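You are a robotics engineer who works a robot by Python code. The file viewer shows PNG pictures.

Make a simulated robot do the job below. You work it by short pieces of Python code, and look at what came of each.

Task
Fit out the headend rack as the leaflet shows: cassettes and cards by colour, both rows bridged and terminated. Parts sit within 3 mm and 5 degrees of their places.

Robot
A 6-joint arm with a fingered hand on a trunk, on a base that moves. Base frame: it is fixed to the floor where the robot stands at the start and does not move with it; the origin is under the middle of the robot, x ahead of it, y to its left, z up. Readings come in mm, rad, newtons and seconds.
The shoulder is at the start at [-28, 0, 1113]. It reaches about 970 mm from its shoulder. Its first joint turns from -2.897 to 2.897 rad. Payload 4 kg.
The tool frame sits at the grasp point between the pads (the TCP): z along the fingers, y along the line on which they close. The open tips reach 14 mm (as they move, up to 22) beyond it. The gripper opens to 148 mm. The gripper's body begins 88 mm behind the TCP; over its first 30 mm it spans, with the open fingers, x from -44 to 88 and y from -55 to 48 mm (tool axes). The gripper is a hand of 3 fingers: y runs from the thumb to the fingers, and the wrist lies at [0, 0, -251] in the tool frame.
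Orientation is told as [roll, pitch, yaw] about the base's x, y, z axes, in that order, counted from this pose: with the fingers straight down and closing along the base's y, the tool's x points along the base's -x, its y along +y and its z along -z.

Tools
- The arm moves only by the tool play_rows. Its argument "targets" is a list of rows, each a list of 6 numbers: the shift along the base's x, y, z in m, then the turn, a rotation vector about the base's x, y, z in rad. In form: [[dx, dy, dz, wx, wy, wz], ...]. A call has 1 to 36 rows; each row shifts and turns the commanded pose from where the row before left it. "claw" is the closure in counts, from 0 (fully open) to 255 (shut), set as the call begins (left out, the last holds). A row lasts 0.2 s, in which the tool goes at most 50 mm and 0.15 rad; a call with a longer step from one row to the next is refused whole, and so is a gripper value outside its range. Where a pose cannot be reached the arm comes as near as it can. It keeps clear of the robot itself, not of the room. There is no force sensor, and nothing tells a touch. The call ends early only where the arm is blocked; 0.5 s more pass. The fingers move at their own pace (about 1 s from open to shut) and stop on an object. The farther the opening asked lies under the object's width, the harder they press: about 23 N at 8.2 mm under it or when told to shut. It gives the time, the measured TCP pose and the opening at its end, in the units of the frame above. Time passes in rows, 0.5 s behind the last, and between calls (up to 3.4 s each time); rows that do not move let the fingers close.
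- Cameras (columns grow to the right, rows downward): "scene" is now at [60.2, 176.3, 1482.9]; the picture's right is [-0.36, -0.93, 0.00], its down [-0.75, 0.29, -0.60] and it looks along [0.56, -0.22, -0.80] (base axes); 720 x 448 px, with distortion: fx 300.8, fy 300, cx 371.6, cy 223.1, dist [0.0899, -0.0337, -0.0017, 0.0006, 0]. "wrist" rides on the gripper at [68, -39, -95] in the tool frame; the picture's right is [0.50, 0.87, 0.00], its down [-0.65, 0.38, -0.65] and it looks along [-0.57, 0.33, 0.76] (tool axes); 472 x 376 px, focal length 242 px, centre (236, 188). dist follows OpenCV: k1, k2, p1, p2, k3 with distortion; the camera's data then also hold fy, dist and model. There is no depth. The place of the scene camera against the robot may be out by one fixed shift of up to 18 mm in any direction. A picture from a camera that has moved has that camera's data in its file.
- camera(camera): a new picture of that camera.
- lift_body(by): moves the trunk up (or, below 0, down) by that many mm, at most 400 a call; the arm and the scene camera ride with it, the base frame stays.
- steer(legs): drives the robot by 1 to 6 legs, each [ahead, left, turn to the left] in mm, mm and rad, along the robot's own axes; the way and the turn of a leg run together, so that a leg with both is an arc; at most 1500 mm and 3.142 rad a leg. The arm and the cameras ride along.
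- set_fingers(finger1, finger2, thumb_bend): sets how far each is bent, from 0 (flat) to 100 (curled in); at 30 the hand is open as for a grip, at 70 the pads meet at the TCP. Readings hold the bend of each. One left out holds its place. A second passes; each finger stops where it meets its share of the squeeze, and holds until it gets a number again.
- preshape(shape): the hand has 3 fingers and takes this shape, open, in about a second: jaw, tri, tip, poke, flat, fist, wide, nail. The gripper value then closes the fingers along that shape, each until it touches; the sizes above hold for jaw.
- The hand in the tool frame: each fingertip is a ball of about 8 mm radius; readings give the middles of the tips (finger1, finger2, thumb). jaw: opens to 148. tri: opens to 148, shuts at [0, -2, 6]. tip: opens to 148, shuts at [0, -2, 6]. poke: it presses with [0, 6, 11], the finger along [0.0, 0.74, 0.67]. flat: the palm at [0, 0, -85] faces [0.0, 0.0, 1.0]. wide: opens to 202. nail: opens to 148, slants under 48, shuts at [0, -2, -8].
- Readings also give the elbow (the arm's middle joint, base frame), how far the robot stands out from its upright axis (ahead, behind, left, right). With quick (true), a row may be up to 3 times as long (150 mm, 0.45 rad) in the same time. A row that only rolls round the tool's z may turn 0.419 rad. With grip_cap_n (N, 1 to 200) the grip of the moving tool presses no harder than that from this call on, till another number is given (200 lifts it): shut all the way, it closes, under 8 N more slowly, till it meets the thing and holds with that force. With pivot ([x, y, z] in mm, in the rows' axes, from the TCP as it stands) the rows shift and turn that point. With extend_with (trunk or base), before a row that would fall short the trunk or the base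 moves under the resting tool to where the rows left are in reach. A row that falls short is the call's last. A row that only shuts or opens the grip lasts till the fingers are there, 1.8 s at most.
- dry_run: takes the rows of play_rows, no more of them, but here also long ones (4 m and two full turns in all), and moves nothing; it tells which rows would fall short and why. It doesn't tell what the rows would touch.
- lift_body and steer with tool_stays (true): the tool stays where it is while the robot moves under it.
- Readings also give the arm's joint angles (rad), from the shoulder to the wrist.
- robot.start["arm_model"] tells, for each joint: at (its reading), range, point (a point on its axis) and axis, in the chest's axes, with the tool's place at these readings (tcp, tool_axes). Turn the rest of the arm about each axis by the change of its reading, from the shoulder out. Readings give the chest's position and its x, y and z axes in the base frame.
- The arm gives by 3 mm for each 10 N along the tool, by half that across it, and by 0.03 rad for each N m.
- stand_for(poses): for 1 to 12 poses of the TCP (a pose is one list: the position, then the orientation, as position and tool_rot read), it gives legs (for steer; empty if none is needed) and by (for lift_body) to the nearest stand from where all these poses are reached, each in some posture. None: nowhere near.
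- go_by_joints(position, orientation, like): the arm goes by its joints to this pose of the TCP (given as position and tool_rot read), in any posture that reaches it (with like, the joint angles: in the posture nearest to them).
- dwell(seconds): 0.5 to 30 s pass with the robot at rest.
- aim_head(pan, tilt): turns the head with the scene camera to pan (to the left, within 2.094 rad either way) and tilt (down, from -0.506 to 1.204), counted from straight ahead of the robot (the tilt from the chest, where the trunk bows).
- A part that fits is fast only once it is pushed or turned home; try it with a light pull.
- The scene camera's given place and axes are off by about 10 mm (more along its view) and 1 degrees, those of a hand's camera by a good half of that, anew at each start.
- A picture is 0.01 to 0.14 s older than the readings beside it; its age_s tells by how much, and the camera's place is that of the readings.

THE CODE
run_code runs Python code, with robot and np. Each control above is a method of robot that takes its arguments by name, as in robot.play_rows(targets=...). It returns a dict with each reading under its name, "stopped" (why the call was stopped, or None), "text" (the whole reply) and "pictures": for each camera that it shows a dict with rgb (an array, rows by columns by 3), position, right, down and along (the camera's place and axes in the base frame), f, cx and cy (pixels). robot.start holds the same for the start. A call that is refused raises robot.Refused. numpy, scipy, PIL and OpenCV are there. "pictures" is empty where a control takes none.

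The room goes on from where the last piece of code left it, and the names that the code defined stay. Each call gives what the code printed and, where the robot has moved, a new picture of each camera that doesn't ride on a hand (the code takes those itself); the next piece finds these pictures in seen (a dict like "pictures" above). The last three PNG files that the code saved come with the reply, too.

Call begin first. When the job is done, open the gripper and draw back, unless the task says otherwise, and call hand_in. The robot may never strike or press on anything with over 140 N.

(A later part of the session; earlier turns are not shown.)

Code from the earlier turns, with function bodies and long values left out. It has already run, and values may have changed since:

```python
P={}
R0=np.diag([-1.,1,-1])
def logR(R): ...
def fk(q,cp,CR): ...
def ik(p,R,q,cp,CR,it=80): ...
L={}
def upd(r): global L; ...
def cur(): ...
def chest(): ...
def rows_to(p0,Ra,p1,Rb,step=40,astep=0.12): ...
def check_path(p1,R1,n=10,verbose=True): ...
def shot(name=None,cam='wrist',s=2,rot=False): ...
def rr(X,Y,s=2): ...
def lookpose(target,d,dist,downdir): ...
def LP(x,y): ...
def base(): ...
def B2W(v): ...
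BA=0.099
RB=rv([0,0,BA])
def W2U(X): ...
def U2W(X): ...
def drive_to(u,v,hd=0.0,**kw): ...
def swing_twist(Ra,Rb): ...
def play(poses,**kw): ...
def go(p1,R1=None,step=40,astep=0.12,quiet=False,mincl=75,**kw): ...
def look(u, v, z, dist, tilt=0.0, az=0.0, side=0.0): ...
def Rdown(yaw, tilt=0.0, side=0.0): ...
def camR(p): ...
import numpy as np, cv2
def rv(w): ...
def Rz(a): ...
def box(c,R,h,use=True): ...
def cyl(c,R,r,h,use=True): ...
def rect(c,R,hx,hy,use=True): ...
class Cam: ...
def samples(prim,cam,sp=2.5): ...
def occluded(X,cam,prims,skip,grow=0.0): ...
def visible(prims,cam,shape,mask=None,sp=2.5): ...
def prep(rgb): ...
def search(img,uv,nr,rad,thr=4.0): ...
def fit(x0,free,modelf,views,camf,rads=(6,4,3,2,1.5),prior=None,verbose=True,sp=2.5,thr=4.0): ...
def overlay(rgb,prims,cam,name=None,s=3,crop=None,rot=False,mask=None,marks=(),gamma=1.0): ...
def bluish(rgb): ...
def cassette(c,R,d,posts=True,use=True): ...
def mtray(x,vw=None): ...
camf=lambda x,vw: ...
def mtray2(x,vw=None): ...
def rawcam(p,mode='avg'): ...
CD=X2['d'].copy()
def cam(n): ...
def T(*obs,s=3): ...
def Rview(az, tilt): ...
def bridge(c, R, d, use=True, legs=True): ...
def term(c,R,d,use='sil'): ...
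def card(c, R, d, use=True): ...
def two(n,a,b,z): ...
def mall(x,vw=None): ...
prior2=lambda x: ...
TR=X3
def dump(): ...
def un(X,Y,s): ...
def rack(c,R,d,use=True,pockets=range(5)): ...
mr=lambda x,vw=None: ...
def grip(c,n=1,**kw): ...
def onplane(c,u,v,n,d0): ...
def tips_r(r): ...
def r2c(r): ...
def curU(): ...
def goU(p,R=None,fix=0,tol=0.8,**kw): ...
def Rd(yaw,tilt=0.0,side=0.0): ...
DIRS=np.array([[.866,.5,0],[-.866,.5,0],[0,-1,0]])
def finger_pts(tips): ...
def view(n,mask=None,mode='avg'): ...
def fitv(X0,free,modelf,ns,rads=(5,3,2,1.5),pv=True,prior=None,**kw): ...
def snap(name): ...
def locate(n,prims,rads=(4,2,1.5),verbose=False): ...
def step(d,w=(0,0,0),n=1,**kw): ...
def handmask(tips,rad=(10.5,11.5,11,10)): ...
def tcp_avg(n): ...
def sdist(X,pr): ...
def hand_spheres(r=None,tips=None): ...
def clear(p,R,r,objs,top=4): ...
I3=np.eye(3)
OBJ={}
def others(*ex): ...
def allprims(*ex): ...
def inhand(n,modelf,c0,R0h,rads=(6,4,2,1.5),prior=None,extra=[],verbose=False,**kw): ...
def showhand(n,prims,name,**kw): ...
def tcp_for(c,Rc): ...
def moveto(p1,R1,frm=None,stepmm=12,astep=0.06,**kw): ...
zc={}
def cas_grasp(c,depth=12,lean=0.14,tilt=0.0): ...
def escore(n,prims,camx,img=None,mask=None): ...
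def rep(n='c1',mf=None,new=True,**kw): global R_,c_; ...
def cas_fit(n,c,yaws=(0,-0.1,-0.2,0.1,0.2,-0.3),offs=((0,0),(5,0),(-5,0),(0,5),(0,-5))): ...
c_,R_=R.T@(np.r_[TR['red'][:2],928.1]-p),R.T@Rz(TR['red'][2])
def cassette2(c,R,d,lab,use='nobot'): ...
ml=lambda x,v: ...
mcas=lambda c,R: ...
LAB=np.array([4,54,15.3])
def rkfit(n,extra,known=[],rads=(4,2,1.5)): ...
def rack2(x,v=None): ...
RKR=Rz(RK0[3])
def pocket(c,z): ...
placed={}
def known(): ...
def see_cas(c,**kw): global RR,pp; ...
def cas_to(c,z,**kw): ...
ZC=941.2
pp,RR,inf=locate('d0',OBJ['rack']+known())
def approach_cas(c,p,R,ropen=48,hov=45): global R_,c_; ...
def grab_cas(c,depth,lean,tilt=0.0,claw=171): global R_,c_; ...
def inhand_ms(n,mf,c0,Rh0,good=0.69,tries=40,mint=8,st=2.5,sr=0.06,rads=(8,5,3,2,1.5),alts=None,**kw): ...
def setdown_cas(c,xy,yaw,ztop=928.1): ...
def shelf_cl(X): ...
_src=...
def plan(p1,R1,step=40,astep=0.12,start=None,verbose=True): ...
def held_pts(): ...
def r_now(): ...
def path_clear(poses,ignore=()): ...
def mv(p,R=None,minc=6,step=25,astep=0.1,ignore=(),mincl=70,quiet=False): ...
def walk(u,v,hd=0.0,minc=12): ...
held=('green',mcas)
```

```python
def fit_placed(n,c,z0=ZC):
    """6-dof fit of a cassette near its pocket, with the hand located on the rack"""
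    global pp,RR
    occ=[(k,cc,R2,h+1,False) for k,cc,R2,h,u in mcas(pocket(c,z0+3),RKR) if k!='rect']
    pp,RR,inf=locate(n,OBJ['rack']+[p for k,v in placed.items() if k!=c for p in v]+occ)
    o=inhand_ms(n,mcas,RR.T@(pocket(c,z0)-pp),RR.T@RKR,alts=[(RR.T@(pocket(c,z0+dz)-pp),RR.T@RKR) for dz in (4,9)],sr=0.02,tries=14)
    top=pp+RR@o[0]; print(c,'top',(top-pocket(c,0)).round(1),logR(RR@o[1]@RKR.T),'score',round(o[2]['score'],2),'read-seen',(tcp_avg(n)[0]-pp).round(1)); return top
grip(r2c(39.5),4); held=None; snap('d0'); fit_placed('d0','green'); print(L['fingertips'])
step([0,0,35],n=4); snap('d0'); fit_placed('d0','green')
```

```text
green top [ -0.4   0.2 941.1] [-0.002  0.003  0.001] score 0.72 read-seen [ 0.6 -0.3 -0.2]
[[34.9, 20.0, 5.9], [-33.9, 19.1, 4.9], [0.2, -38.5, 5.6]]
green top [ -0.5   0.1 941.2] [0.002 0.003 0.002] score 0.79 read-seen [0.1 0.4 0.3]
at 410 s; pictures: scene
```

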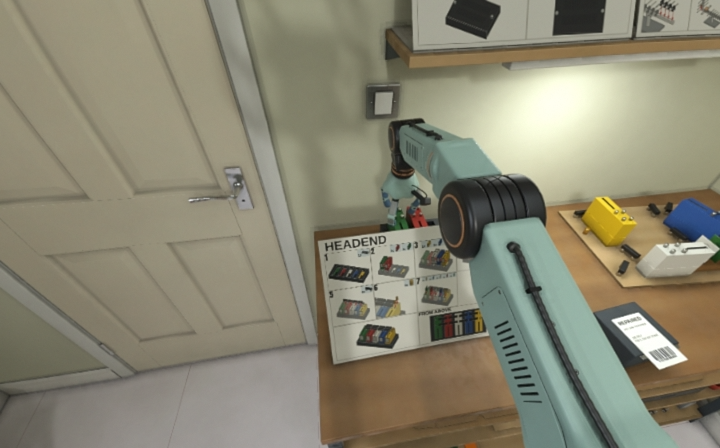

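```python
def press_cas(c,over=5):
    placed[c]=cassette2(pocket(c,ZC),RKR,CD,LAB); OBJ[c]=placed[c]
    grip(r2c(11),2); R=Rd(0,0.12); tgt=pocket(c,ZC)+[-10,0,14.5]
    moveto(tgt+[0,0,6],R,(pp,RR),stepmm=8); step([0,0,-6-over],n=4); print('pressed: TCP z',curU()[0][2].round(1),'aim',tgt[2]-over,L['fingertips'])
    step([0,0,over+25],n=3); grip(r2c(48),2); snap('d0'); fit_placed('d0',c)
def to_tray(v=-400):
    p,R=curU(); mv([820,p[1],1000],Rd(0,0.2))
    o=W2U(base()[0]); walk(100,-80-(p[1]-o[1])*0)
    mv([700,-70,1030],Rd(0,0.1)); walk(100,v)
press_cas('green'); to_tray(-430)
grab_cas('white',12,0.13,claw=172)
```

```text
pressed: TCP z 957.2 aim 950.7 [[8.1, 5.0, 4.5], [-9.5, 6.4, 5.4], [0.4, -10.8, 5.3]]
green top [ -0.1  -0.3 941.6] [0.003 0.003 0.004] score 0.79 read-seen [0.2 0.6 0.2]
mv [ 820.  375. 1000.] q [-0.02  0.9   0.    0.98 -0.01  0.99 -1.55] shelf 120 clear (28.7, 'green', 'f10', np.int64(0))
walk (100, np.float64(-80.0), 0.0) clear (35.9, 'red', 'f10', np.int64(3)) base now [ 95.4 -78.    0. ] -0.01
mv [ 700  -70 1030] q [-0.02  0.62  0.    1.4  -0.    0.93 -1.55] shelf 103 clear (109.0, 'wall', 'f21', np.int64(0))
walk (100, -430, 0.0) clear (74.8, 'white', 'f10', np.int64(17)) base now [ 105.1 -441.     0. ] -0.001
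NO PLAN [-0.08  0.57  0.    1.72  0.17  0.76  2.94] 13.6
Traceback (most recent call last):
  File "code65", line 8, in grab_cas
    p,R=cas_grasp(c,depth,lean,tilt); frm=approach_cas(c,p,R)
                                          ~~~~~~~~~~~~^^^^^^^
  File "code65", line 4, in approach_cas
    grip(r2c(ropen)); goU(p+[0,0,hov],R,step=25); snap('c0')
                      ~~~^^^^^^^^^^^^^^^^^^^^^^^
  File "code36", line 7, in goU
    r=go(U2W(p),R1,**kw)
  File "code19", line 38, in go
    if pl is None: raise RuntimeError('no plan')
                   ^^^^^^^^^^^^^^^^^^^^^^^^^^^^^
RuntimeError: no plan
at 427 s; pictures: scene
```

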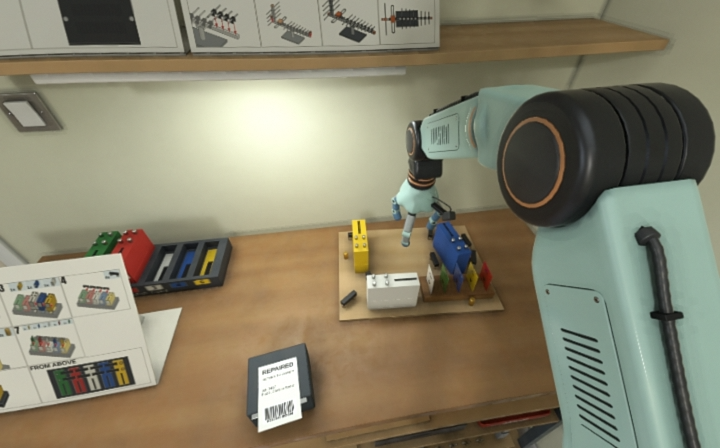

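```python
walk(100,-600); mv([640,-400,1020],Rd(0.8))
grab_cas('white',12,0.13,claw=172); held=('white',mcas)
mv(*tcp_for([625,-361,1055],Rz(1.5)))
mv(*tcp_for([660,-480,1058],Rz(0)),astep=0.08); rep()
def carry_to_rack(c):
    pk=pocket(c,0); dv=(curU()[0]+curU()[1]@c_)[1]-W2U(base()[0])[1]
    walk(100,-60-dv); o=W2U(base()[0]); vv=o[1]+dv
    mv(*tcp_for([700,vv,1000],Rz(0.0))); walk(100,-80-dv*0) if False else None
    mv(*tcp_for([790,vv if abs(dv)<150 else o[1],995],rv([0,-0.1,0])))
    mv(*tcp_for([820,o[1]+10,995],rv([0,-0.1,0])))
    walk(104,pk[1]-30); walk(114,pk[1]-30,minc=8)
    see_cas(c); cas_to(c,990,stepmm=8,astep=0.03); see_cas(c); cas_to(c,975,stepmm=6,astep=0.03); see_cas(c); cas_to(c,971,stepmm=4); see_cas(c)
walk(100,-180); print(curU()[0])
```

```text
walk (100, -600, 0.0) clear (77.3, 'blue', 'th0', np.int64(16)) base now [  97.9 -594.1    0. ] 0.007
mv [ 640 -400 1020] q [-0.34  0.63  0.    1.43 -0.03  1.   -2.01] shelf 119 clear (68.3, 'white', 'f20', np.int64(15))
plan q [-0.37  0.65  0.    1.57  0.12  0.79 -2.78] wrist [ 614. -394. 1216.] shelf cl 159
 go err(u) [ 1.5 -0.2 -1.5] [-0.    -0.     0.007] w 79.6
white [ 624.945 -360.496    1.497] score 0.89
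[(59.9, 'card_white', 'f11'), (64.7, 'br1', 'th0'), (70.0, 'yellow', 'th1')]
436.7 51.5 [[25, 16, 5], [-25, 16, 6], [0, -36, 6]] [ -3.2 -10.   -4.8] [0.001 0.131 0.004] med 0.26 score 0.65
437.9 50.2 [[25, 16, 5], [-24, 15, 5], [0, -36, 6]] [ -3.3 -10.5  -4.4] [-0.003  0.129  0.008] med 0.26 score 0.66
mv [ 614. -363. 1050.] q [-0.37  0.53  0.    1.52  0.11  0.96 -2.76] shelf 158 clear (21.5, 'br1', 'held', np.int64(0))
mv [ 657. -470. 1053.] q [-0.23  0.5   0.    1.56 -0.07  0.88 -1.3 ] shelf 145 clear (49.6, 'card_white', 'held', np.int64(14))
443.7 50.2 [[24, 16, 5], [-24, 15, 5], [0, -36, 6]] [ -3.3 -10.3  -4. ] [-0.004  0.128  0.009] med 0.29 score 0.62
walk (100, -180, 0.0) clear (32.1, 'yellow', 'held', np.int64(8)) base now [ 101.9 -174.     0. ] 0.006
[ 659.624  -49.639 1052.5  ]
at 448 s; pictures: scene
```

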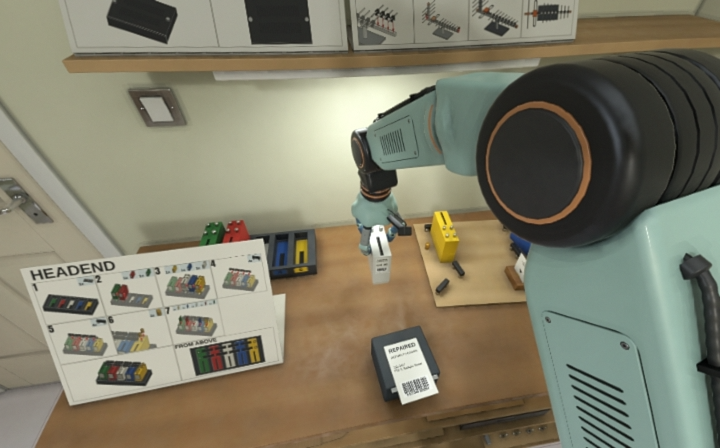

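```python
def carry_to_rack(c):
    pk=pocket(c,0)
    mv(*tcp_for([700,-90,1000],Rz(0.0))); o=W2U(base()[0]); walk(100,o[1]+100); o=W2U(base()[0])
    mv(*tcp_for([820,o[1],995],rv([0,-0.1,0])))
    walk(104,pk[1]-25,minc=10); walk(114,pk[1]-25,minc=8)
    see_cas(c); cas_to(c,990,stepmm=8,astep=0.03); see_cas(c); cas_to(c,975,stepmm=6,astep=0.03); see_cas(c); cas_to(c,971,stepmm=4); see_cas(c)
carry_to_rack('white')
showhand('c1',mcas(c_,R_),'a.png',s=2.5);
```

```text
mv [697. -80. 996.] q [-0.17  0.65  0.    1.47 -0.05  0.81 -1.38] shelf 144 clear (86.0, 'bench', 'held', np.int64(6))
walk (100, np.float64(-74.52116261225103), 0.0) clear (82.3, 'bench', 'held', np.int64(0)) base now [102.1 -71.6   0. ] -0.002
mv [818. -61. 990.] q [-0.02  0.92  0.    0.97 -0.01  0.95 -1.56] shelf 118 clear (64.4, 'wall', 'held', np.int64(12))
walk (104, np.float64(232.88988339614104), 0.0) clear (30.8, 'rack', 'held', np.int64(15)) base now [101.1 228.2   0. ] 0.003
walk (114, np.float64(232.88988339614104), 0.0) clear (32.4, 'rack', 'held', np.int64(0)) STOPPED: stopped in leg 1: the robot was blocked (the scanner: something stands in the base's way); the commanded pose is now the measured one
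base now [112.3 230.2   0. ] 0.0
457.8 50.2 [[24, 16, 5], [-24, 15, 5], [0, -36, 6]] [ -3.3 -10.4  -4.1] [-0.005  0.137  0.005] med 0.2 score 0.71
   top [ -5.7 -28.1 996.7] bottom [  3.3 -27.9 897.1] rot [ 0.001 -0.09   0.004] rack n 729 0.25 read-seen [-0.1 -0.3  0.3]
458.9 50.2 [[24, 16, 5], [-26, 16, 6], [0, -36, 6]] [ -3.3 -10.4  -4.1] [-0.005  0.134  0.005] med 0.19 score 0.72
   top [ -0.3  -0.3 990.1] bottom [  0.4  -0.3 890.2] rot [ 0.    -0.007  0.003] rack n 811 0.32 read-seen [0.2 0.4 0.6]
459.9 50.2 [[24, 16, 5], [-26, 16, 6], [0, -36, 6]] [ -3.3 -10.4  -4.1] [-0.005  0.135  0.005] med 0.2 score 0.73
   top [  1.6   0.7 974.6] bottom [  1.1   1.1 874.6] rot [ 0.004  0.005 -0.006] rack n 850 0.3 read-seen [-0.4 -0.4  1. ]
460.7 50.2 [[24, 16, 5], [-26, 16, 6], [0, -36, 6]] [ -3.3 -10.5  -4.1] [-0.005  0.135  0.005] med 0.18 score 0.72
   top [ -0.6  -0.4 971.3] bottom [ -0.5  -0.9 871.3] rot [-0.004 -0.002  0.004] rack n 819 0.31 read-seen [-0.2 -0.4  0.1]
at 461 s; pictures: scene, a.png
```

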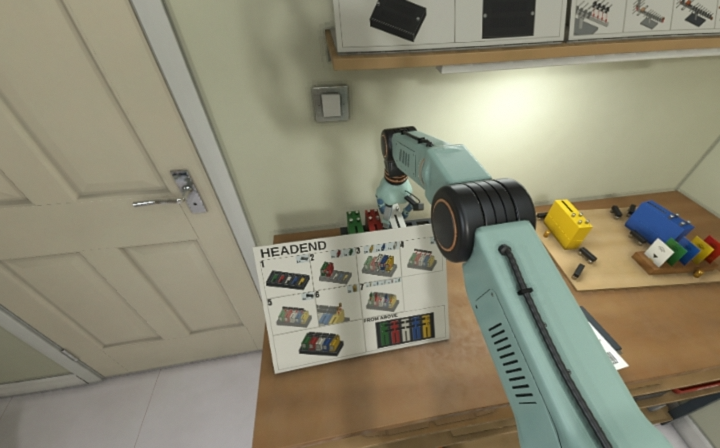

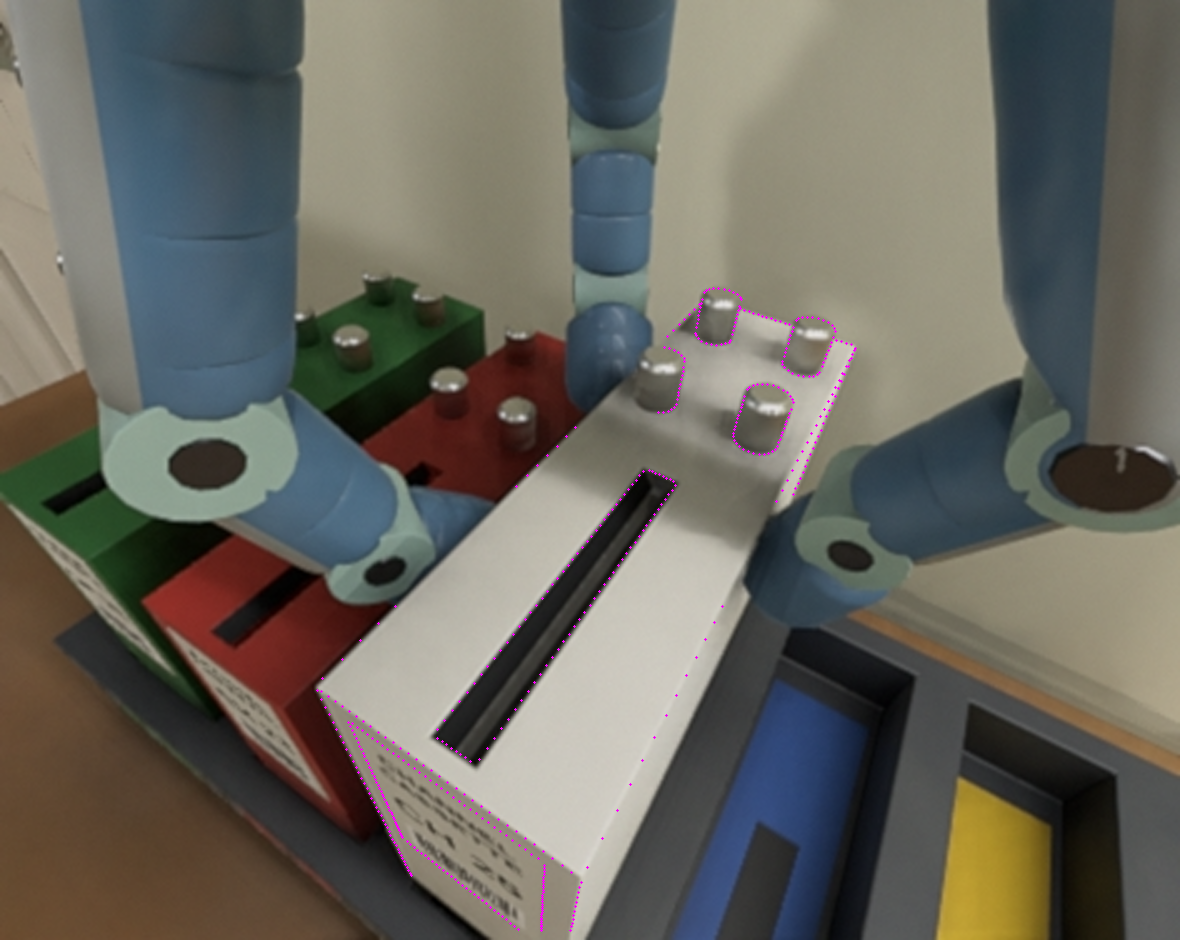

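```python
def finish_cas(c,zrel=951):
    global held
    top=pp+RR@c_; bot=top+RR@R_@[0,0,-100]-pocket(c,0)
    step([-bot[0]*0.7,-bot[1]*0.7,-10],n=4); top,_=see_cas(c)
    if top[2]>964: raise RuntimeError('not entering')
    step([0,0,zrel-top[2]],n=4); top,_=see_cas(c)
    if top[2]>zrel+4: raise RuntimeError('stuck')
    grip(r2c(39.5),4); held=None; step([0,0,35],n=4); snap('d0'); fit_placed('d0',c); press_cas(c)
finish_cas('white'); to_tray(-520)
for c in ('blue','yellow'):
    p,R=cas_grasp(c,12,0.13); print(c,p,clear(p,R,48,others(c)),W2U(U2W(p)-RB@R[:,2]*251))
```

```text
461.8 50.2 [[24, 16, 5], [-26, 16, 6], [0, -36, 6]] [ -3.3 -10.4  -4.1] [-0.006  0.135  0.005] med 0.2 score 0.72
   top [ -0.8   0.7 962.5] bottom [ -0.7   0.3 862.5] rot [-0.004 -0.001  0.004] rack n 833 0.31 read-seen [-0.3  0.6 -0.3]
462.9 50.2 [[25, 14, 5], [-26, 16, 6], [0, -36, 6]] [ -3.3 -10.5  -4.1] [-0.007  0.135  0.004] med 0.19 score 0.73
   top [ -0.5   0.4 950.8] bottom [ -0.4   0.2 850.8] rot [-0.002 -0.001  0.005] rack n 797 0.32 read-seen [ 0.1  0.2 -0.4]
white top [ -0.4  -0.  941.4] [0.001 0.001 0.005] score 0.81 read-seen [ 0.6  0.3 -0.4]
pressed: TCP z 957.3 aim 950.7 [[9.6, 6.4, 5.1], [-10.1, 6.7, 5.9], [0.5, -9.9, 6.0]]
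white top [ -0.3  -0.1 941.7] [0.001 0.    0.005] score 0.8 read-seen [ 0.3 -0.1  0.5]
mv [ 820.  260. 1000.] q [-0.05  0.91  0.    0.95 -0.01  1.   -1.52] shelf 112 clear (28.2, 'white', 'f10', np.int64(0))
walk (100, np.float64(-80.0), 0.0) clear (35.5, 'white', 'f10', np.int64(0)) base now [ 97.8 -79.6   0. ] 0.002
mv [ 700  -70 1030] q [-0.02  0.63  0.    1.4  -0.    0.93 -1.55] shelf 102 clear (103.5, 'wall', 'f21', np.int64(0))
walk (100, -520, 0.0) clear (77.9, 'blue', 'th0', np.int64(23)) base now [  98.2 -518.9    0. ] 0.011
blue [ 750.505 -574.539  922.049] [(42.6, 'card_yellow', 'f20'), (44.4, 'card_red', 'f20'), (53.6, 'br2', 'th0'), (61.9, 'br3', 'f20')] [ 782.731 -570.038 1170.931]
yellow [ 798.326 -309.188  922.049] [(47.7, 'wall', 'cam'), (56.4, 'tm1', 'th0'), (61.8, 'br7', 'f10'), (67.9, 'br1', 'f20')] [ 830.783 -311.484 1170.931]
at 482 s; pictures: scene
```

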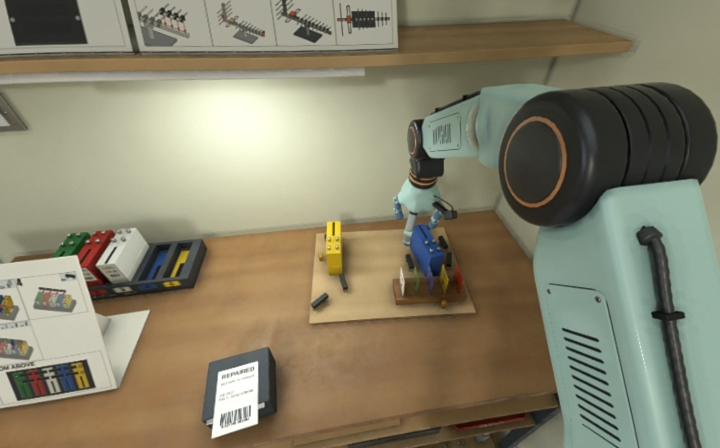

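```python
walk(106,-565); mv([700,-560,1020],Rd(-1.5)); mv([730,-570,1000],Rd(-2.9))
grab_cas('blue',12,0.13,claw=172); held=('blue',mcas)
y=TR['blue'][2]
mv(*tcp_for([750,-565,1030],Rz(y)),minc=5)
mv(*tcp_for([715,-520,1050],rv([0,-0.1,0])@Rz(y)))
mv(*tcp_for([680,-480,1058],Rz(y+1.5)),astep=0.08); mv(*tcp_for([680,-500,1058],Rz(0)),astep=0.08); rep()
walk(100,-150); print(curU()[0])
carry_to_rack('blue')
```

```text
walk (106, -565, 0.0) clear (77.8, 'blue', 'th0', np.int64(4)) base now [ 110.2 -567.3    0. ] -0.002
mv [ 700 -560 1020] q [-0.01  0.67  0.    1.35 -0.    1.04 -0.06] shelf 105 clear (69.4, 'blue', 'f20', np.int64(18))
mv [ 730 -570 1000] q [0.01 0.78 0.   1.2  0.   1.08 1.32] shelf 105 clear (49.8, 'blue', 'f20', np.int64(17))
plan q [ 0.01  1.    0.    0.86 -0.02  1.33  1.43] wrist [ 783. -570. 1216.] shelf cl 118
 go err(u) [ 1.6 -1.1  1.5] [-0.004  0.005  0.   ] w 79.6
blue [ 747.623 -566.387    3.277] score 0.72
[(42.1, 'card_yellow', 'f20'), (43.3, 'card_red', 'f20'), (53.6, 'br2', 'th0')]
495.1 50.2 [[25, 16, 5], [-24, 16, 5], [0, -35, 6]] [-0.4 -9.5 -7.8] [-0.005  0.129 -0.011] med 0.23 score 0.74
496.2 50.2 [[25, 15, 4], [-24, 15, 6], [0, -36, 7]] [ -0.5 -10.5  -7.4] [-0.013  0.132 -0.001] med 0.21 score 0.76
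mv [ 751. -575. 1022.] q [ 0.01  0.95  0.    0.79 -0.01  1.45  1.42] shelf 82 clear (7.5, 'stand', 'held', np.int64(0))
mv [ 717. -530. 1043.] q [-0.06  0.72  0.    1.18 -0.01  1.19  1.5 ] shelf 69 clear (28.6, 'card_blue', 'held', np.int64(0))
Traceback (most recent call last):
  File "code78", line 6, in <module>
    mv(*tcp_for([715,-520,1050],rv([0,-0.1,0])@Rz(y)))
    ~~^^^^^^^^^^^^^^^^^^^^^^^^^^^^^^^^^^^^^^^^^^^^^^^^
  File "code70", line 53, in mv
    if pl[2]<mincl or b[0]<minc: raise RuntimeError('too near: %s %s'%(pl[2],b))
                                 ^^^^^^^^^^^^^^^^^^^^^^^^^^^^^^^^^^^^^^^^^^^^^^^
RuntimeError: too near: 68.9182001505385 (28.6, 'card_blue', 'held', np.int64(0))
at 498 s; pictures: scene
```

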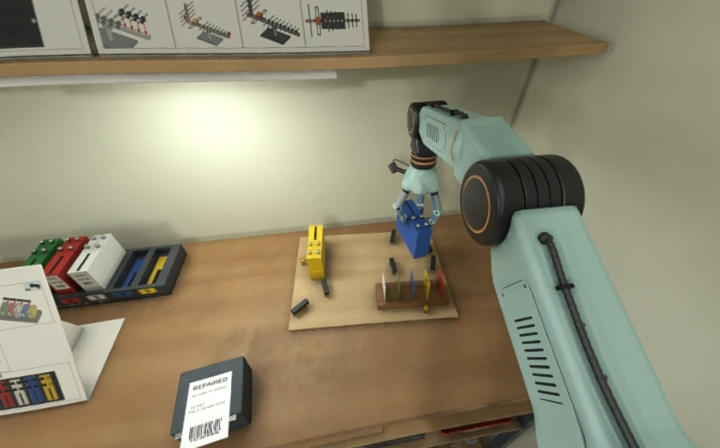

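```python
mv(*tcp_for([690,-500,1040],rv([0,-0.1,0])@Rz(y)))
mv(*tcp_for([660,-480,1050],Rz(y+1.5)),astep=0.08); mv(*tcp_for([680,-500,1058],Rz(0)),astep=0.08); rep()
walk(100,-150); print(curU()[0])
carry_to_rack('blue')
```

```text
mv [ 692. -510. 1033.] q [-0.09  0.66  0.    1.32 -0.01  1.11  1.53] shelf 76 clear (24.6, 'card_blue', 'held', np.int64(2))
mv [ 670. -480. 1042.] q [-0.21  0.6   0.    1.41 -0.16  1.09  0.22] shelf 96 clear (27.3, 'card_green', 'held', np.int64(0))
mv [ 680. -490. 1050.] q [-0.15  0.52  0.    1.54 -0.06  0.88 -1.39] shelf 116 clear (41.0, 'card_blue', 'held', np.int64(0))
507.4 50.0 [[26, 15, 5], [-25, 16, 5], [0, -36, 7]] [ -0.2 -10.5  -6.8] [-0.014  0.118 -0.003] med 0.4 score 0.71
walk (100, -150, 0.0) clear (26.2, 'yellow', 'held', np.int64(10)) base now [  99.2 -150.     0. ] -0.014
[ 674.542  -83.58  1047.9  ]
mv [701. -80. 993.] q [-0.14  0.67  0.    1.44 -0.05  0.84 -1.4 ] shelf 137 clear (86.0, 'bench', 'held', np.int64(5))
walk (100, np.float64(-50.234113284218324), 0.0) clear (74.1, 'rack', 'held', np.int64(23)) base now [100.  -51.8   0. ] -0.002
mv [821. -41. 988.] q [-0.02  0.95  0.    0.91 -0.02  0.98 -1.54] shelf 118 clear (64.4, 'wall', 'held', np.int64(11))
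walk (104, np.float64(174.89026260737307), 0.0) clear (30.5, 'rack', 'held', np.int64(13)) base now [105.4 175.1   0. ] -0.001
walk (114, np.float64(174.89026260737307), 0.0) clear (30.3, 'rack', 'held', np.int64(0)) base now [114.3 174.3   0. ] 0.0
520.0 50.0 [[26, 15, 5], [-25, 16, 5], [0, -36, 7]] [ -0.2 -10.4  -6.7] [-0.009  0.122 -0.004] med 0.22 score 0.75
   top [ -2.  -23.1 994.2] bottom [  7.5 -23.7 894.7] rot [-0.006 -0.096  0.003] rack n 667 0.28 read-seen [-0.   0.4  0.4]
521.2 50.0 [[26, 15, 5], [-25, 16, 5], [0, -36, 7]] [ -0.2 -10.4  -6.7] [-0.008  0.119 -0.004] med 0.26 score 0.75
   top [  0.8  -0.2 990.3] bottom [  1.2   0.  890.3] rot [ 0.002 -0.004  0.006] rack n 895 0.38 read-seen [0.1 0.1 0.2]
522.2 50.0 [[26, 15, 5], [-25, 16, 5], [0, -36, 7]] [ -0.2 -10.4  -6.7] [-0.009  0.118 -0.004] med 0.26 score 0.76
   top [ -0.6   0.9 975.1] bottom [ -0.9   0.5 875.1] rot [-0.004  0.003 -0.005] rack n 855 0.39 read-seen [-0.5 -0.3  0.3]
523.2 50.0 [[26, 15, 5], [-25, 16, 5], [0, -36, 7]] [ -0.2 -10.4  -6.7] [-0.008  0.119 -0.004] med 0.25 score 0.76
   top [ -0.2  -0.4 970.5] bottom [  0.5   0.  870.5] rot [ 0.005 -0.007 -0.005] rack n 834 0.38 read-seen [-0.5 -0.7  0.2]
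at 523 s; pictures: scene
```

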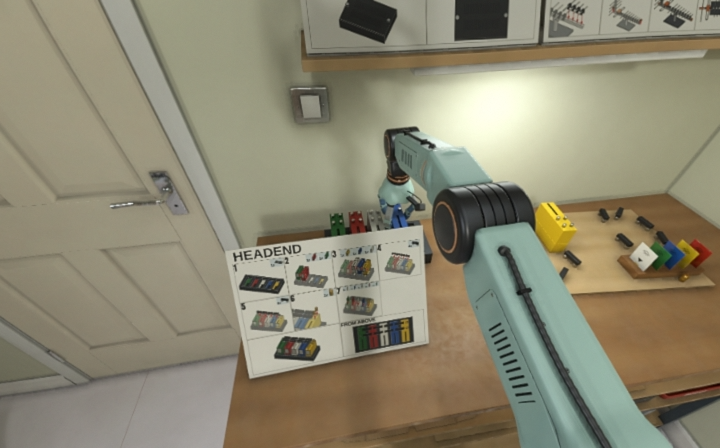

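```python
finish_cas('blue',953.5); to_tray(-310)
walk(110,-305); mv([700,-310,1020],Rd(-1.5)); mv([750,-310,1000],Rd(-3.0))
grab_cas('yellow',13,0.0,claw=172); held=('yellow',mcas); y=TR['yellow'][2]
mv(*tcp_for([798,-300,975],Rz(y)),minc=4)
mv(*tcp_for([740,-390,975],Rz(y+1.5)),astep=0.08); mv(*tcp_for([720,-400,975],Rz(0)),astep=0.08); rep()
setdown_cas('yellow',[720,-400],0.0); held=None
grab_cas('yellow',11,0.13,claw=172); held=('yellow',mcas)
mv(*tcp_for([720,-400,1000],Rz(0))); mv(*tcp_for([700,-300,1000],Rz(0)))
walk(100,-100); print(curU()[0])
carry_to_rack('yellow')
```

```text
524.5 50.0 [[26, 15, 5], [-25, 16, 5], [0, -36, 7]] [ -0.2 -10.4  -6.7] [-0.009  0.119 -0.004] med 0.24 score 0.76
   top [ -0.6  -0.7 961.1] bottom [  0.1  -0.3 861.1] rot [ 0.005 -0.007 -0.006] rack n 810 0.35 read-seen [ 0.6 -0.8 -0.1]
525.5 49.9 [[26, 15, 5], [-25, 16, 5], [0, -36, 7]] [ -0.2 -10.4  -6.7] [-0.014  0.118 -0.005] med 0.25 score 0.77
   top [ -0.7  -1.2 953.8] bottom [  0.   -0.2 853.8] rot [ 0.01  -0.007 -0.004] rack n 778 0.36 read-seen [0.4 0.  0.6]
blue top [ -0.1  -0.1 941.2] [ 0.001  0.002 -0.   ] score 0.83 read-seen [-0.4 -0.6  0.4]
pressed: TCP z 957.4 aim 950.7 [[9.2, 5.5, 5.9], [-9.3, 5.4, 6.2], [-0.3, -10.6, 5.4]]
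blue top [ -0.2   0.  941.4] [ 0.003  0.002 -0.001] score 0.84 read-seen [-0.1 -0.1  0.3]
mv [ 820.  200. 1000.] q [-0.04  0.91  0.    0.96 -0.01  0.99 -1.53] shelf 106 clear (27.2, 'blue', 'f10', np.int64(0))
walk (100, np.float64(-80.0), 0.0) clear (37.0, 'blue', 'f10', np.int64(0)) base now [ 95.  -76.8   0. ] 0.003
mv [ 700  -70 1030] q [-0.01  0.62  0.    1.41 -0.    0.93 -1.56] shelf 102 clear (104.7, 'wall', 'f21', np.int64(0))
walk (100, -310, 0.0) clear (83.3, 'yellow', 'f20', np.int64(23)) base now [ 106.9 -304.3    0. ] -0.001
walk (110, -305, 0.0) clear (82.0, 'yellow', 'f20', np.int64(23)) base now [ 104.5 -301.2    0. ] 0.005
mv [ 700 -310 1020] q [ 0.01  0.68  0.    1.33  0.    1.05 -0.08] shelf 105 clear (73.5, 'yellow', 'f10', np.int64(18))
mv [ 750 -310 1000] q [0.   0.85 0.   1.07 0.   1.15 1.43] shelf 100 clear (50.1, 'yellow', 'f10', np.int64(18))
plan q [0.   1.08 0.   0.7  0.   1.28 1.64] wrist [ 797. -309. 1217.] shelf cl 114
 go err(u) [0.3 0.2 2.6] [-0.001  0.003  0.   ] w 79.9
yellow [ 797.821 -299.579    3.069] score 0.81
[(55.4, 'tm1', 'th0'), (61.1, 'wall', 'cam'), (61.9, 'br1', 'f20')]
556.8 49.5 [[24, 18, 5], [-25, 18, 6], [0, -35, 7]] [-1.3 -8.7 -9.2] [-0.001  0.004  0.   ] med 0.29 score 0.71
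557.9 50.1 [[26, 18, 5], [-25, 18, 6], [0, -35, 7]] [-1.1 -9.1 -0.9] [0.001 0.004 0.001] med 0.3 score 0.73
mv [ 798. -309.  974.] q [ 0.    1.09  0.    0.66 -0.    1.32  1.64] shelf 123 clear (10.7, 'br1', 'held', np.int64(0))
mv [ 749. -390.  974.] q [0.13 0.89 0.   1.05 0.01 1.11 0.01] shelf 121 clear (30.2, 'br1', 'held', np.int64(3))
mv [ 719. -391.  974.] q [ 0.14  0.8   0.    1.24  0.01  1.02 -1.72] shelf 131 clear (28.1, 'br1', 'held', np.int64(0))
567.8 47.4 [[28, 16, 7], [-27, 15, 6], [0, -32, 6]] [-12.4   8.   24.5] [ 0.305 -0.017  0.371] med 0.28 score 0.17
570.8 47.4 [[28, 16, 7], [-27, 15, 6], [0, -32, 6]] [-17.5   1.2  26.4] [0.258 0.037 0.431] med 0.27 score 0.29
world [ 727.115 -404.501  935.638] [ 0.03   0.07  -0.044]
plan q [ 0.14  0.73  0.    1.4   0.04  0.8  -1.74] wrist [ 687. -391. 1217.] shelf cl 138
 go err(u) [1.4 0.1 0.6] [ 0.005 -0.001 -0.001] w 79.5
yellow [ 725.21  -392.538   -0.026] score 0.08
[(52.0, 'card_white', 'th0'), (58.4, 'br1', 'f10'), (72.5, 'stand', 'th0')]
579.9 47.3 [[29, 16, 5], [-27, 16, 6], [0, -32, 6]] [  9.1 -18.5 -21.1] [-0.047  0.494 -0.035] med 0.25 score 0.14
580.8 47.5 [[27, 16, 6], [-27, 16, 6], [0, -32, 6]] [ 32.7 -32.9 -44.8] [-0.144  0.719 -0.296] med 0.08 score 0.33
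NO PLAN [ 0.11  0.75  0.    1.48 -0.05  0.58 -2.99] 19.5
Traceback (most recent call last):
  File "code80", line 9, in <module>
    mv(*tcp_for([720,-400,1000],Rz(0))); mv(*tcp_for([700,-300,1000],Rz(0)))
    ~~^^^^^^^^^^^^^^^^^^^^^^^^^^^^^^^^^
  File "code70", line 49, in mv
    if pl is None: plan(U2W(p),RB@R,step,astep); raise RuntimeError('no plan')
                                                 ^^^^^^^^^^^^^^^^^^^^^^^^^^^^^
RuntimeError: no plan
at 581 s; pictures: scene
```

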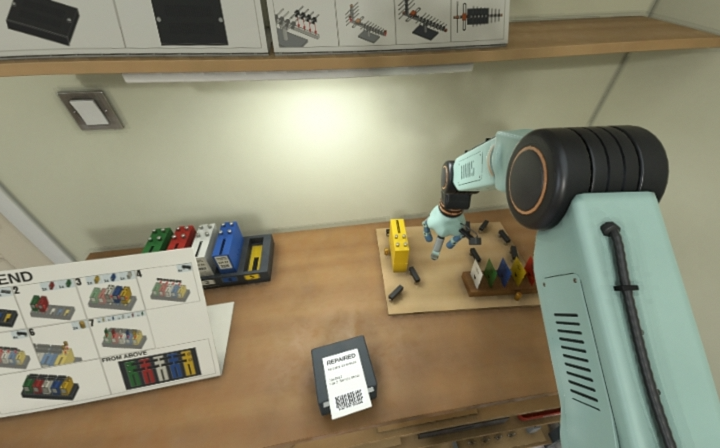

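```python
held=None; TR['yellow']=np.array([797.8,-299.6,3.069]); OBJ['yellow']=cassette(np.r_[TR['yellow'][:2],928.1],Rz(TR['yellow'][2]),CD,use='nobot')
SC=0
def rep(n='c1',mf=None,new=True,minscore=0.55,**kw):
    global c_,R_,SC
    if new: snap(n)
    c2,R2,inf=inhand_ms(n,mf or mcas,c_,R_,**kw); SC=inf['score']
    print(L['time_s'],L['width'],np.round(L['fingertips']).astype(int).tolist(),c2.round(1),logR(R2@R0.T),'med',round(inf['med'],2),'score',round(SC,2))
    if SC<minscore: raise RuntimeError('bad in-hand fit')
    c_,R_=c2,R2
def grab_cas(c,depth,lean,tilt=0.0,claw=171):
    global c_,R_
    p,R=cas_grasp(c,depth,lean,tilt); frm=approach_cas(c,p,R)
    p,R=cas_grasp(c,depth,lean,tilt); print(clear(p,R,48,others(c),3))
    moveto(p+[0,0,25],R,frm); step([0,0,-25],n=3)
    c_,R_=R.T@(np.r_[TR[c][:2],zc.get(c,928.1)]-p),R.T@Rz(TR[c][2])
    grip(claw,5); rep(); z0=c_[2]; step([0,0,8],n=3); rep()
    if c_[2]-z0>2.5: raise RuntimeError('slipped')
grip(0); mv([720,-390,1030],Rd(-0.5)); mv([740,-330,1020],Rd(-2.2,0.1)); shot('y0',s=1)
overlay(P['y0']['rgb'],allprims(),cam('y0'),'y0.png',mask=handmask(P['y0']['tips']),s=2.5,rot=True); cas_fit('y0','yellow')
```

```text
mv [ 720 -390 1030] q [ 0.14  0.74  0.    1.18  0.01  1.14 -1.21] shelf 85 clear (24.1, 'yellow', 'f20', np.int64(0))
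mv [ 740 -330 1020] q [0.04 0.72 0.   1.25 0.01 0.99 0.59] shelf 86 clear (73.6, 'yellow', 'f10', np.int64(10))
yellow [ 796.206 -304.278    3.033] score 0.21
at 588 s; pictures: scene, y0.png
```

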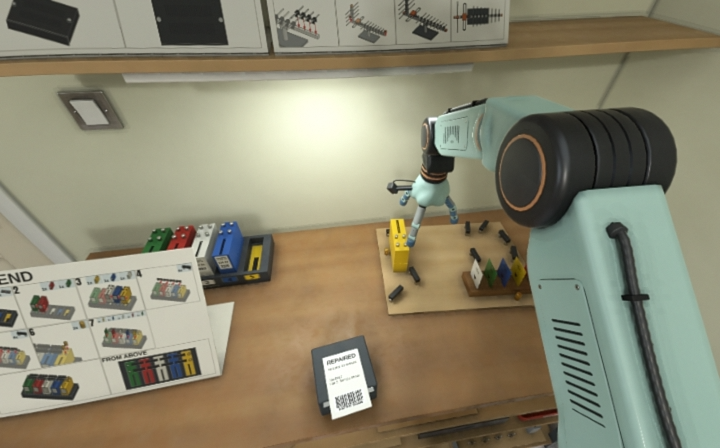

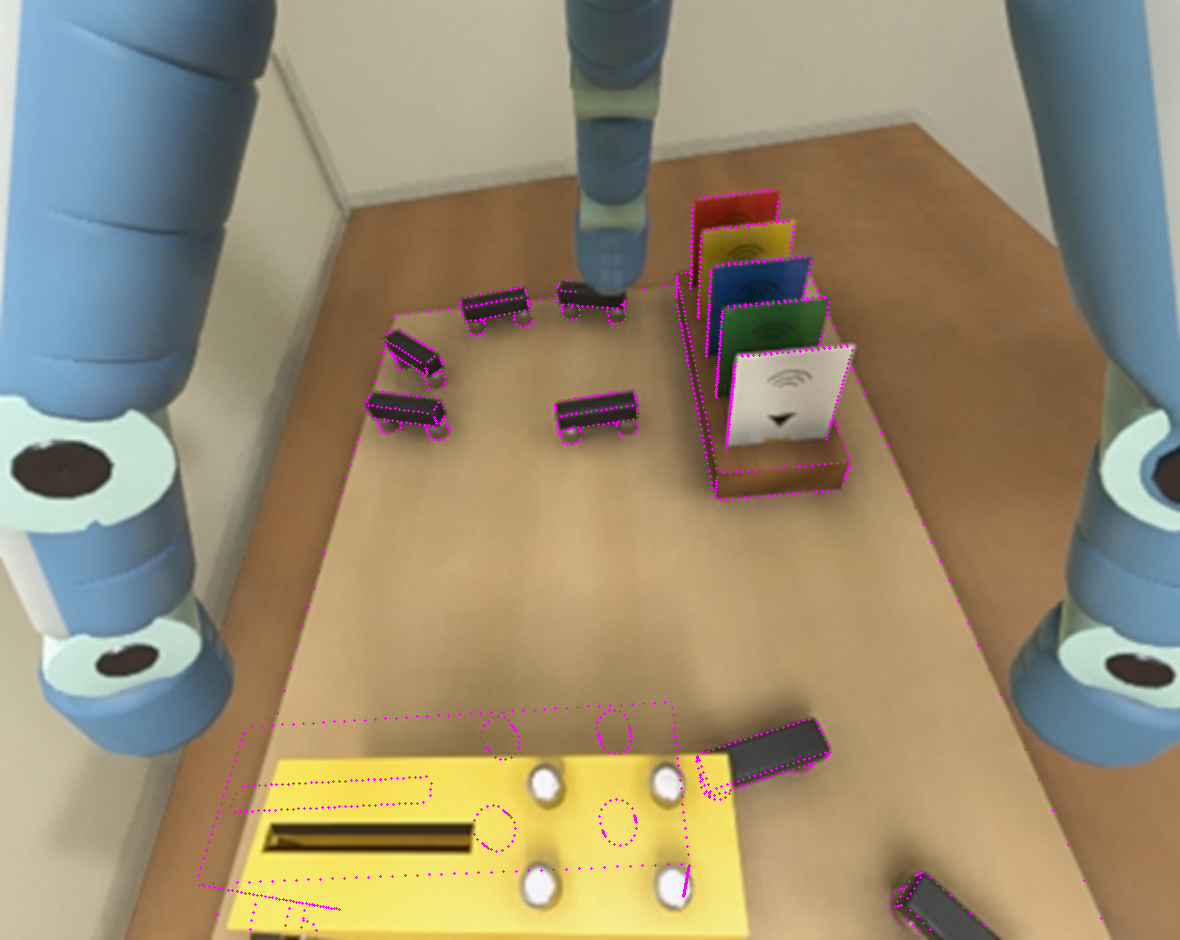

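```python
c=cam('y0'); A=c.onz(*rr(281,759,2.5),928.1); B=c.onz(*rr(748,935,2.5),928.1); C_=c.onz(*rr(728,753,2.5),928.1)
TR['yellow']=np.r_[(A+B)[:2]/2,np.arctan2(*(C_-A)[1::-1])]; cas_fit('y0','yellow')
p1,R1=look(800,-240,830,330); mv(W2U(p1),RB.T@R1); shot('y1',s=1)
overlay(P['y1']['rgb'],allprims(),cam('y1'),'y1.png',mask=handmask(P['y1']['tips']),s=4,crop=(100,60,400,330)); cas_fit('y1','yellow')
```

```text
yellow [ 785.9   -286.399    3.03 ] score 0.87
mv [ 803. -240. 1038.] q [-0.12  0.6   0.    1.63 -0.6   0.15  2.78] shelf 101 clear (35.5, 'yellow', 'f20', np.int64(17))
yellow [ 786.141 -285.042    3.032] score 0.81
at 591 s; pictures: scene, y1.png
```

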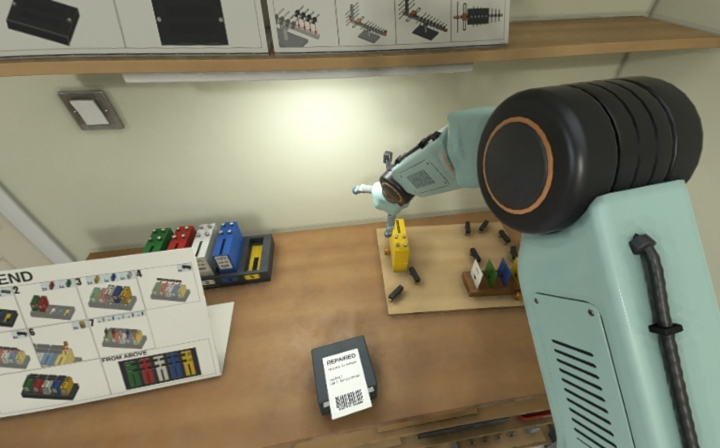

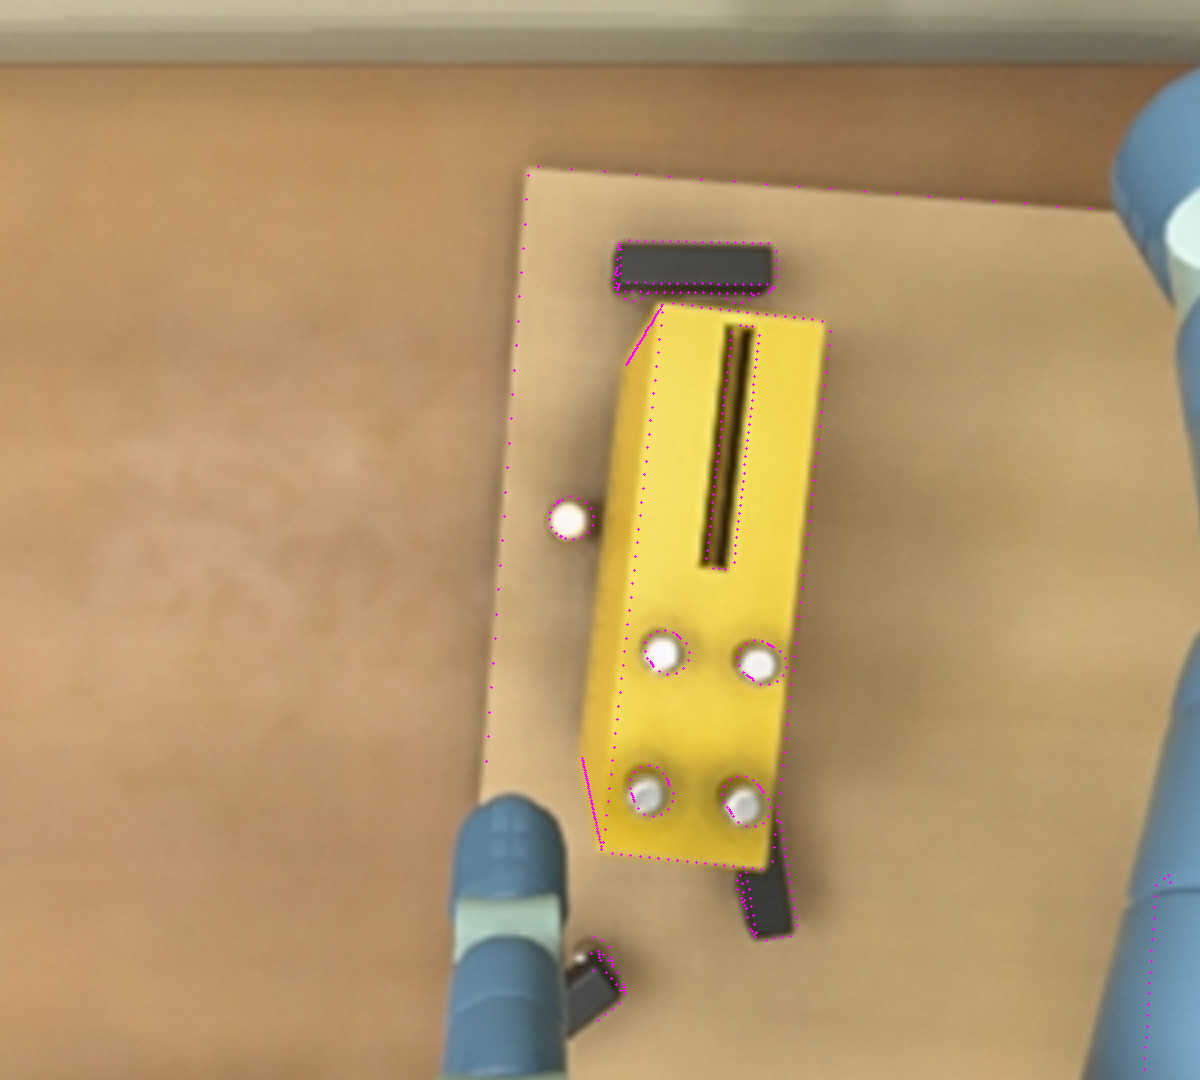

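```python
TR['yellow']=np.array([786,-285.5,3.031]); walk(114,-295)
mv([750,-300,1020],Rd(-3.0,0.1))
grab_cas('yellow',13,0.12,claw=174); held=('yellow',mcas); y=TR['yellow'][2]
step([0,0,12],n=3); rep()
```

```text
walk (114, -295, 0.0) clear (40.3, 'yellow', 'f20', np.int64(0)) base now [ 113.  -304.4    0. ] -0.006
mv [ 750 -300 1020] q [-0.    0.72  0.    1.25 -0.    0.99  1.43] shelf 93 clear (37.0, 'yellow', 'f20', np.int64(1))
plan q [-0.01  1.14  0.    0.57  0.01  1.47  1.68] wrist [ 815. -298. 1215.] shelf cl 99
 go err(u) [ 0.8  0.1 -0.9] [ 0.001 -0.     0.003] w 79.2
yellow [ 785.598 -286.264    3.028] score 0.86
[(55.8, 'tm1', 'th0'), (60.3, 'wall', 'cam'), (60.5, 'br1', 'f20')]
601.6 48.4 [[24, 16, 5], [-23, 18, 5], [0, -34, 6]] [-2.6 -9.8 -7.5] [-0.015  0.121 -0.002] med 0.21 score 0.82
602.7 50.8 [[25, 15, 5], [-24, 15, 5], [0, -36, 6]] [ -2.8 -10.5  -7.5] [-0.011  0.121  0.004] med 0.24 score 0.83
603.8 50.8 [[25, 15, 5], [-24, 15, 5], [0, -36, 6]] [ -2.9 -11.   -7.4] [-0.023  0.124  0.004] med 0.25 score 0.82
at 604 s; pictures: scene
```

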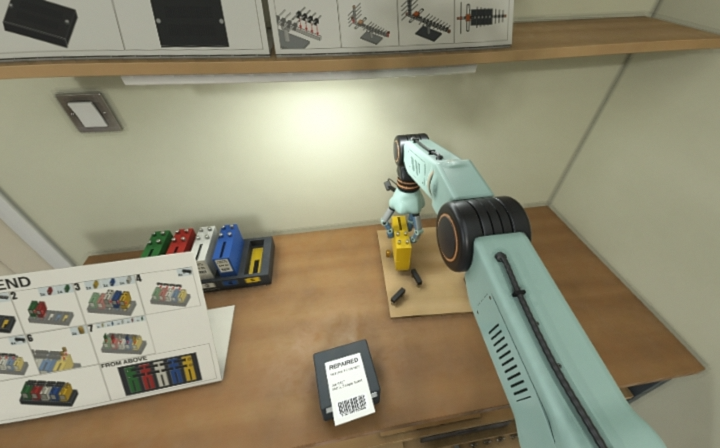

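```python
step([-4,0,28],n=4); rep()
mv(*tcp_for([740,-290,985],Rz(y)))
mv(*tcp_for([720,-290,990],Rz(y+1.5)),astep=0.08); mv(*tcp_for([700,-290,1000],Rz(0)),astep=0.08); rep()
walk(100,-100); print(curU()[0])
carry_to_rack('yellow')
```

```text
605.1 50.2 [[25, 15, 5], [-24, 15, 5], [0, -36, 6]] [ -3.  -10.8  -7.3] [-0.01   0.135  0.003] med 0.22 score 0.83
mv [ 741. -301.  977.] q [0.01 0.93 0.   0.98 0.03 1.29 1.66] shelf 121 clear (31.4, 'br1', 'held', np.int64(0))
mv [ 731. -290.  982.] q [-0.07  0.81  0.    1.19 -0.15  1.11  0.32] shelf 121 clear (39.2, 'br1', 'held', np.int64(4))
mv [ 698. -279.  992.] q [-0.05  0.61  0.    1.56 -0.03  0.76 -1.51] shelf 125 clear (42.7, 'br1', 'held', np.int64(0))
615.2 50.2 [[25, 15, 5], [-24, 15, 5], [0, -36, 6]] [ -3.  -10.5  -6.9] [-0.002  0.139  0.003] med 0.23 score 0.78
walk (100, -100, 0.0) clear (53.4, 'br0', 'held', np.int64(0)) base now [101.4 -96.9   0. ] 0.008
[683.31  -71.186 992.9  ]
mv [698. -80. 993.] q [-0.03  0.63  0.    1.51 -0.01  0.78 -1.54] shelf 152 clear (86.0, 'bench', 'held', np.int64(0))
walk (100, np.float64(3.3004391168892937), 0.0) clear (84.1, 'bench', 'held', np.int64(0)) base now [102.    4.8   0. ] -0.007
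mv [819.  15. 988.] q [-0.02  0.92  0.    0.98 -0.01  0.92 -1.55] shelf 121 clear (64.4, 'wall', 'held', np.int64(10))
walk (104, np.float64(116.8906418186051), 0.0) clear (32.2, 'rack', 'held', np.int64(15)) base now [ 99.7 112.5   0. ] -0.003
walk (114, np.float64(116.8906418186051), 0.0) clear (31.9, 'rack', 'held', np.int64(4)) STOPPED: stopped in leg 1: the robot was blocked; the commanded pose is now the measured one
base now [ 99.4 112.7   0. ] -0.001
626.1 50.2 [[25, 15, 5], [-24, 15, 5], [0, -36, 6]] [ -3.  -10.6  -7. ] [-0.005  0.142  0.001] med 0.22 score 0.83
   top [-11.1 -22.9 995.7] bottom [ -1.1 -22.4 896.2] rot [ 0.004 -0.1    0.007] rack n 697 0.27 read-seen [-1.4 -1.5  0.9]
627.4 50.2 [[25, 15, 5], [-24, 15, 5], [0, -36, 6]] [ -3.  -10.6  -6.9] [-0.005  0.141  0.002] med 0.21 score 0.83
   top [ -2.8  -1.5 991.5] bottom [ -2.5  -1.5 891.5] rot [ 0.001 -0.003 -0.001] rack n 848 0.33 read-seen [-0.  -0.  -0.1]
629.0 50.2 [[25, 15, 5], [-24, 15, 5], [0, -36, 6]] [ -3.  -10.6  -6.9] [-0.005  0.141  0.002] med 0.2 score 0.83
   top [  0.1  -0.3 973.6] bottom [  0.5  -0.2 873.6] rot [ 0.001 -0.004 -0.001] rack n 818 0.34 read-seen [ 0.2 -0.  -0.5]
629.6 50.2 [[25, 15, 5], [-24, 15, 5], [0, -36, 6]] [ -3.  -10.6  -6.9] [-0.006  0.141  0.002] med 0.2 score 0.83
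   top [  0.2   0.5 971.6] bottom [ -0.4  -0.1 871.6] rot [-0.006  0.006 -0.001] rack n 836 0.35 read-seen [-0.1  1.   0.1]
at 630 s; pictures: scene
```

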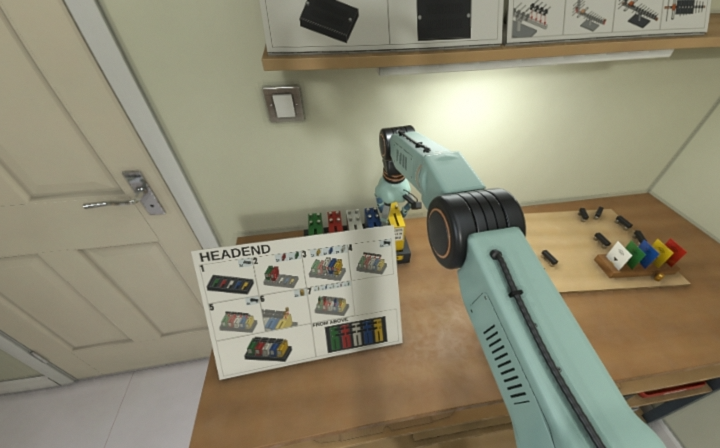

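```python
finish_cas('yellow',954)
p,R=curU(); mv([815,p[1]-30,1010],Rd(0,0.25)); walk(90,0); 
p1,R1=look(835,130,900,290,0.0,0.3); mv(W2U(p1),RB.T@R1); shot('k0',s=3)
```

```text
630.8 50.2 [[25, 15, 5], [-24, 15, 5], [0, -36, 6]] [ -3.  -10.6  -6.9] [-0.005  0.14   0.002] med 0.2 score 0.83
   top [ -0.1   0.7 961.5] bottom [ -0.6   0.2 861.5] rot [-0.005  0.005 -0.001] rack n 781 0.32 read-seen [ 0.3 -1.3 -0.2]
631.9 50.2 [[25, 15, 5], [-24, 15, 5], [0, -36, 6]] [ -3.  -10.6  -6.9] [-0.005  0.141  0.002] med 0.2 score 0.83
   top [ -0.1   0.8 954.2] bottom [ -0.7   0.3 854.2] rot [-0.006  0.006 -0.001] rack n 746 0.32 read-seen [0.2 0.2 0.4]
yellow top [ -0.6   0.2 941.3] [-0.     0.003  0.005] score 0.88 read-seen [-0.  -0.7  0. ]
pressed: TCP z 958.2 aim 950.7 [[9.0, 5.3, 5.0], [-9.4, 5.4, 6.4], [0.8, -10.6, 5.5]]
yellow top [ -0.2   0.2 941.5] [0.001 0.002 0.005] score 0.88 read-seen [-0.4 -0.6 -0.2]
mv [ 815.  112. 1010.] q [ 0.    0.88  0.    1.    0.    0.93 -1.57] shelf 100 clear (25.6, 'yellow', 'f10', np.int64(0))
walk (90, 0, 0.0) clear (44.0, 'yellow', 'f10', np.int64(0)) base now [91.2 -3.4  0. ] -0.006
mv [ 838.  131. 1068.] q [-0.14  0.7   0.    1.34  0.3   0.34  1.68] shelf 99 clear (74.3, 'yellow', 'th0', np.int64(24))
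at 651 s; pictures: scene, k0.png
```

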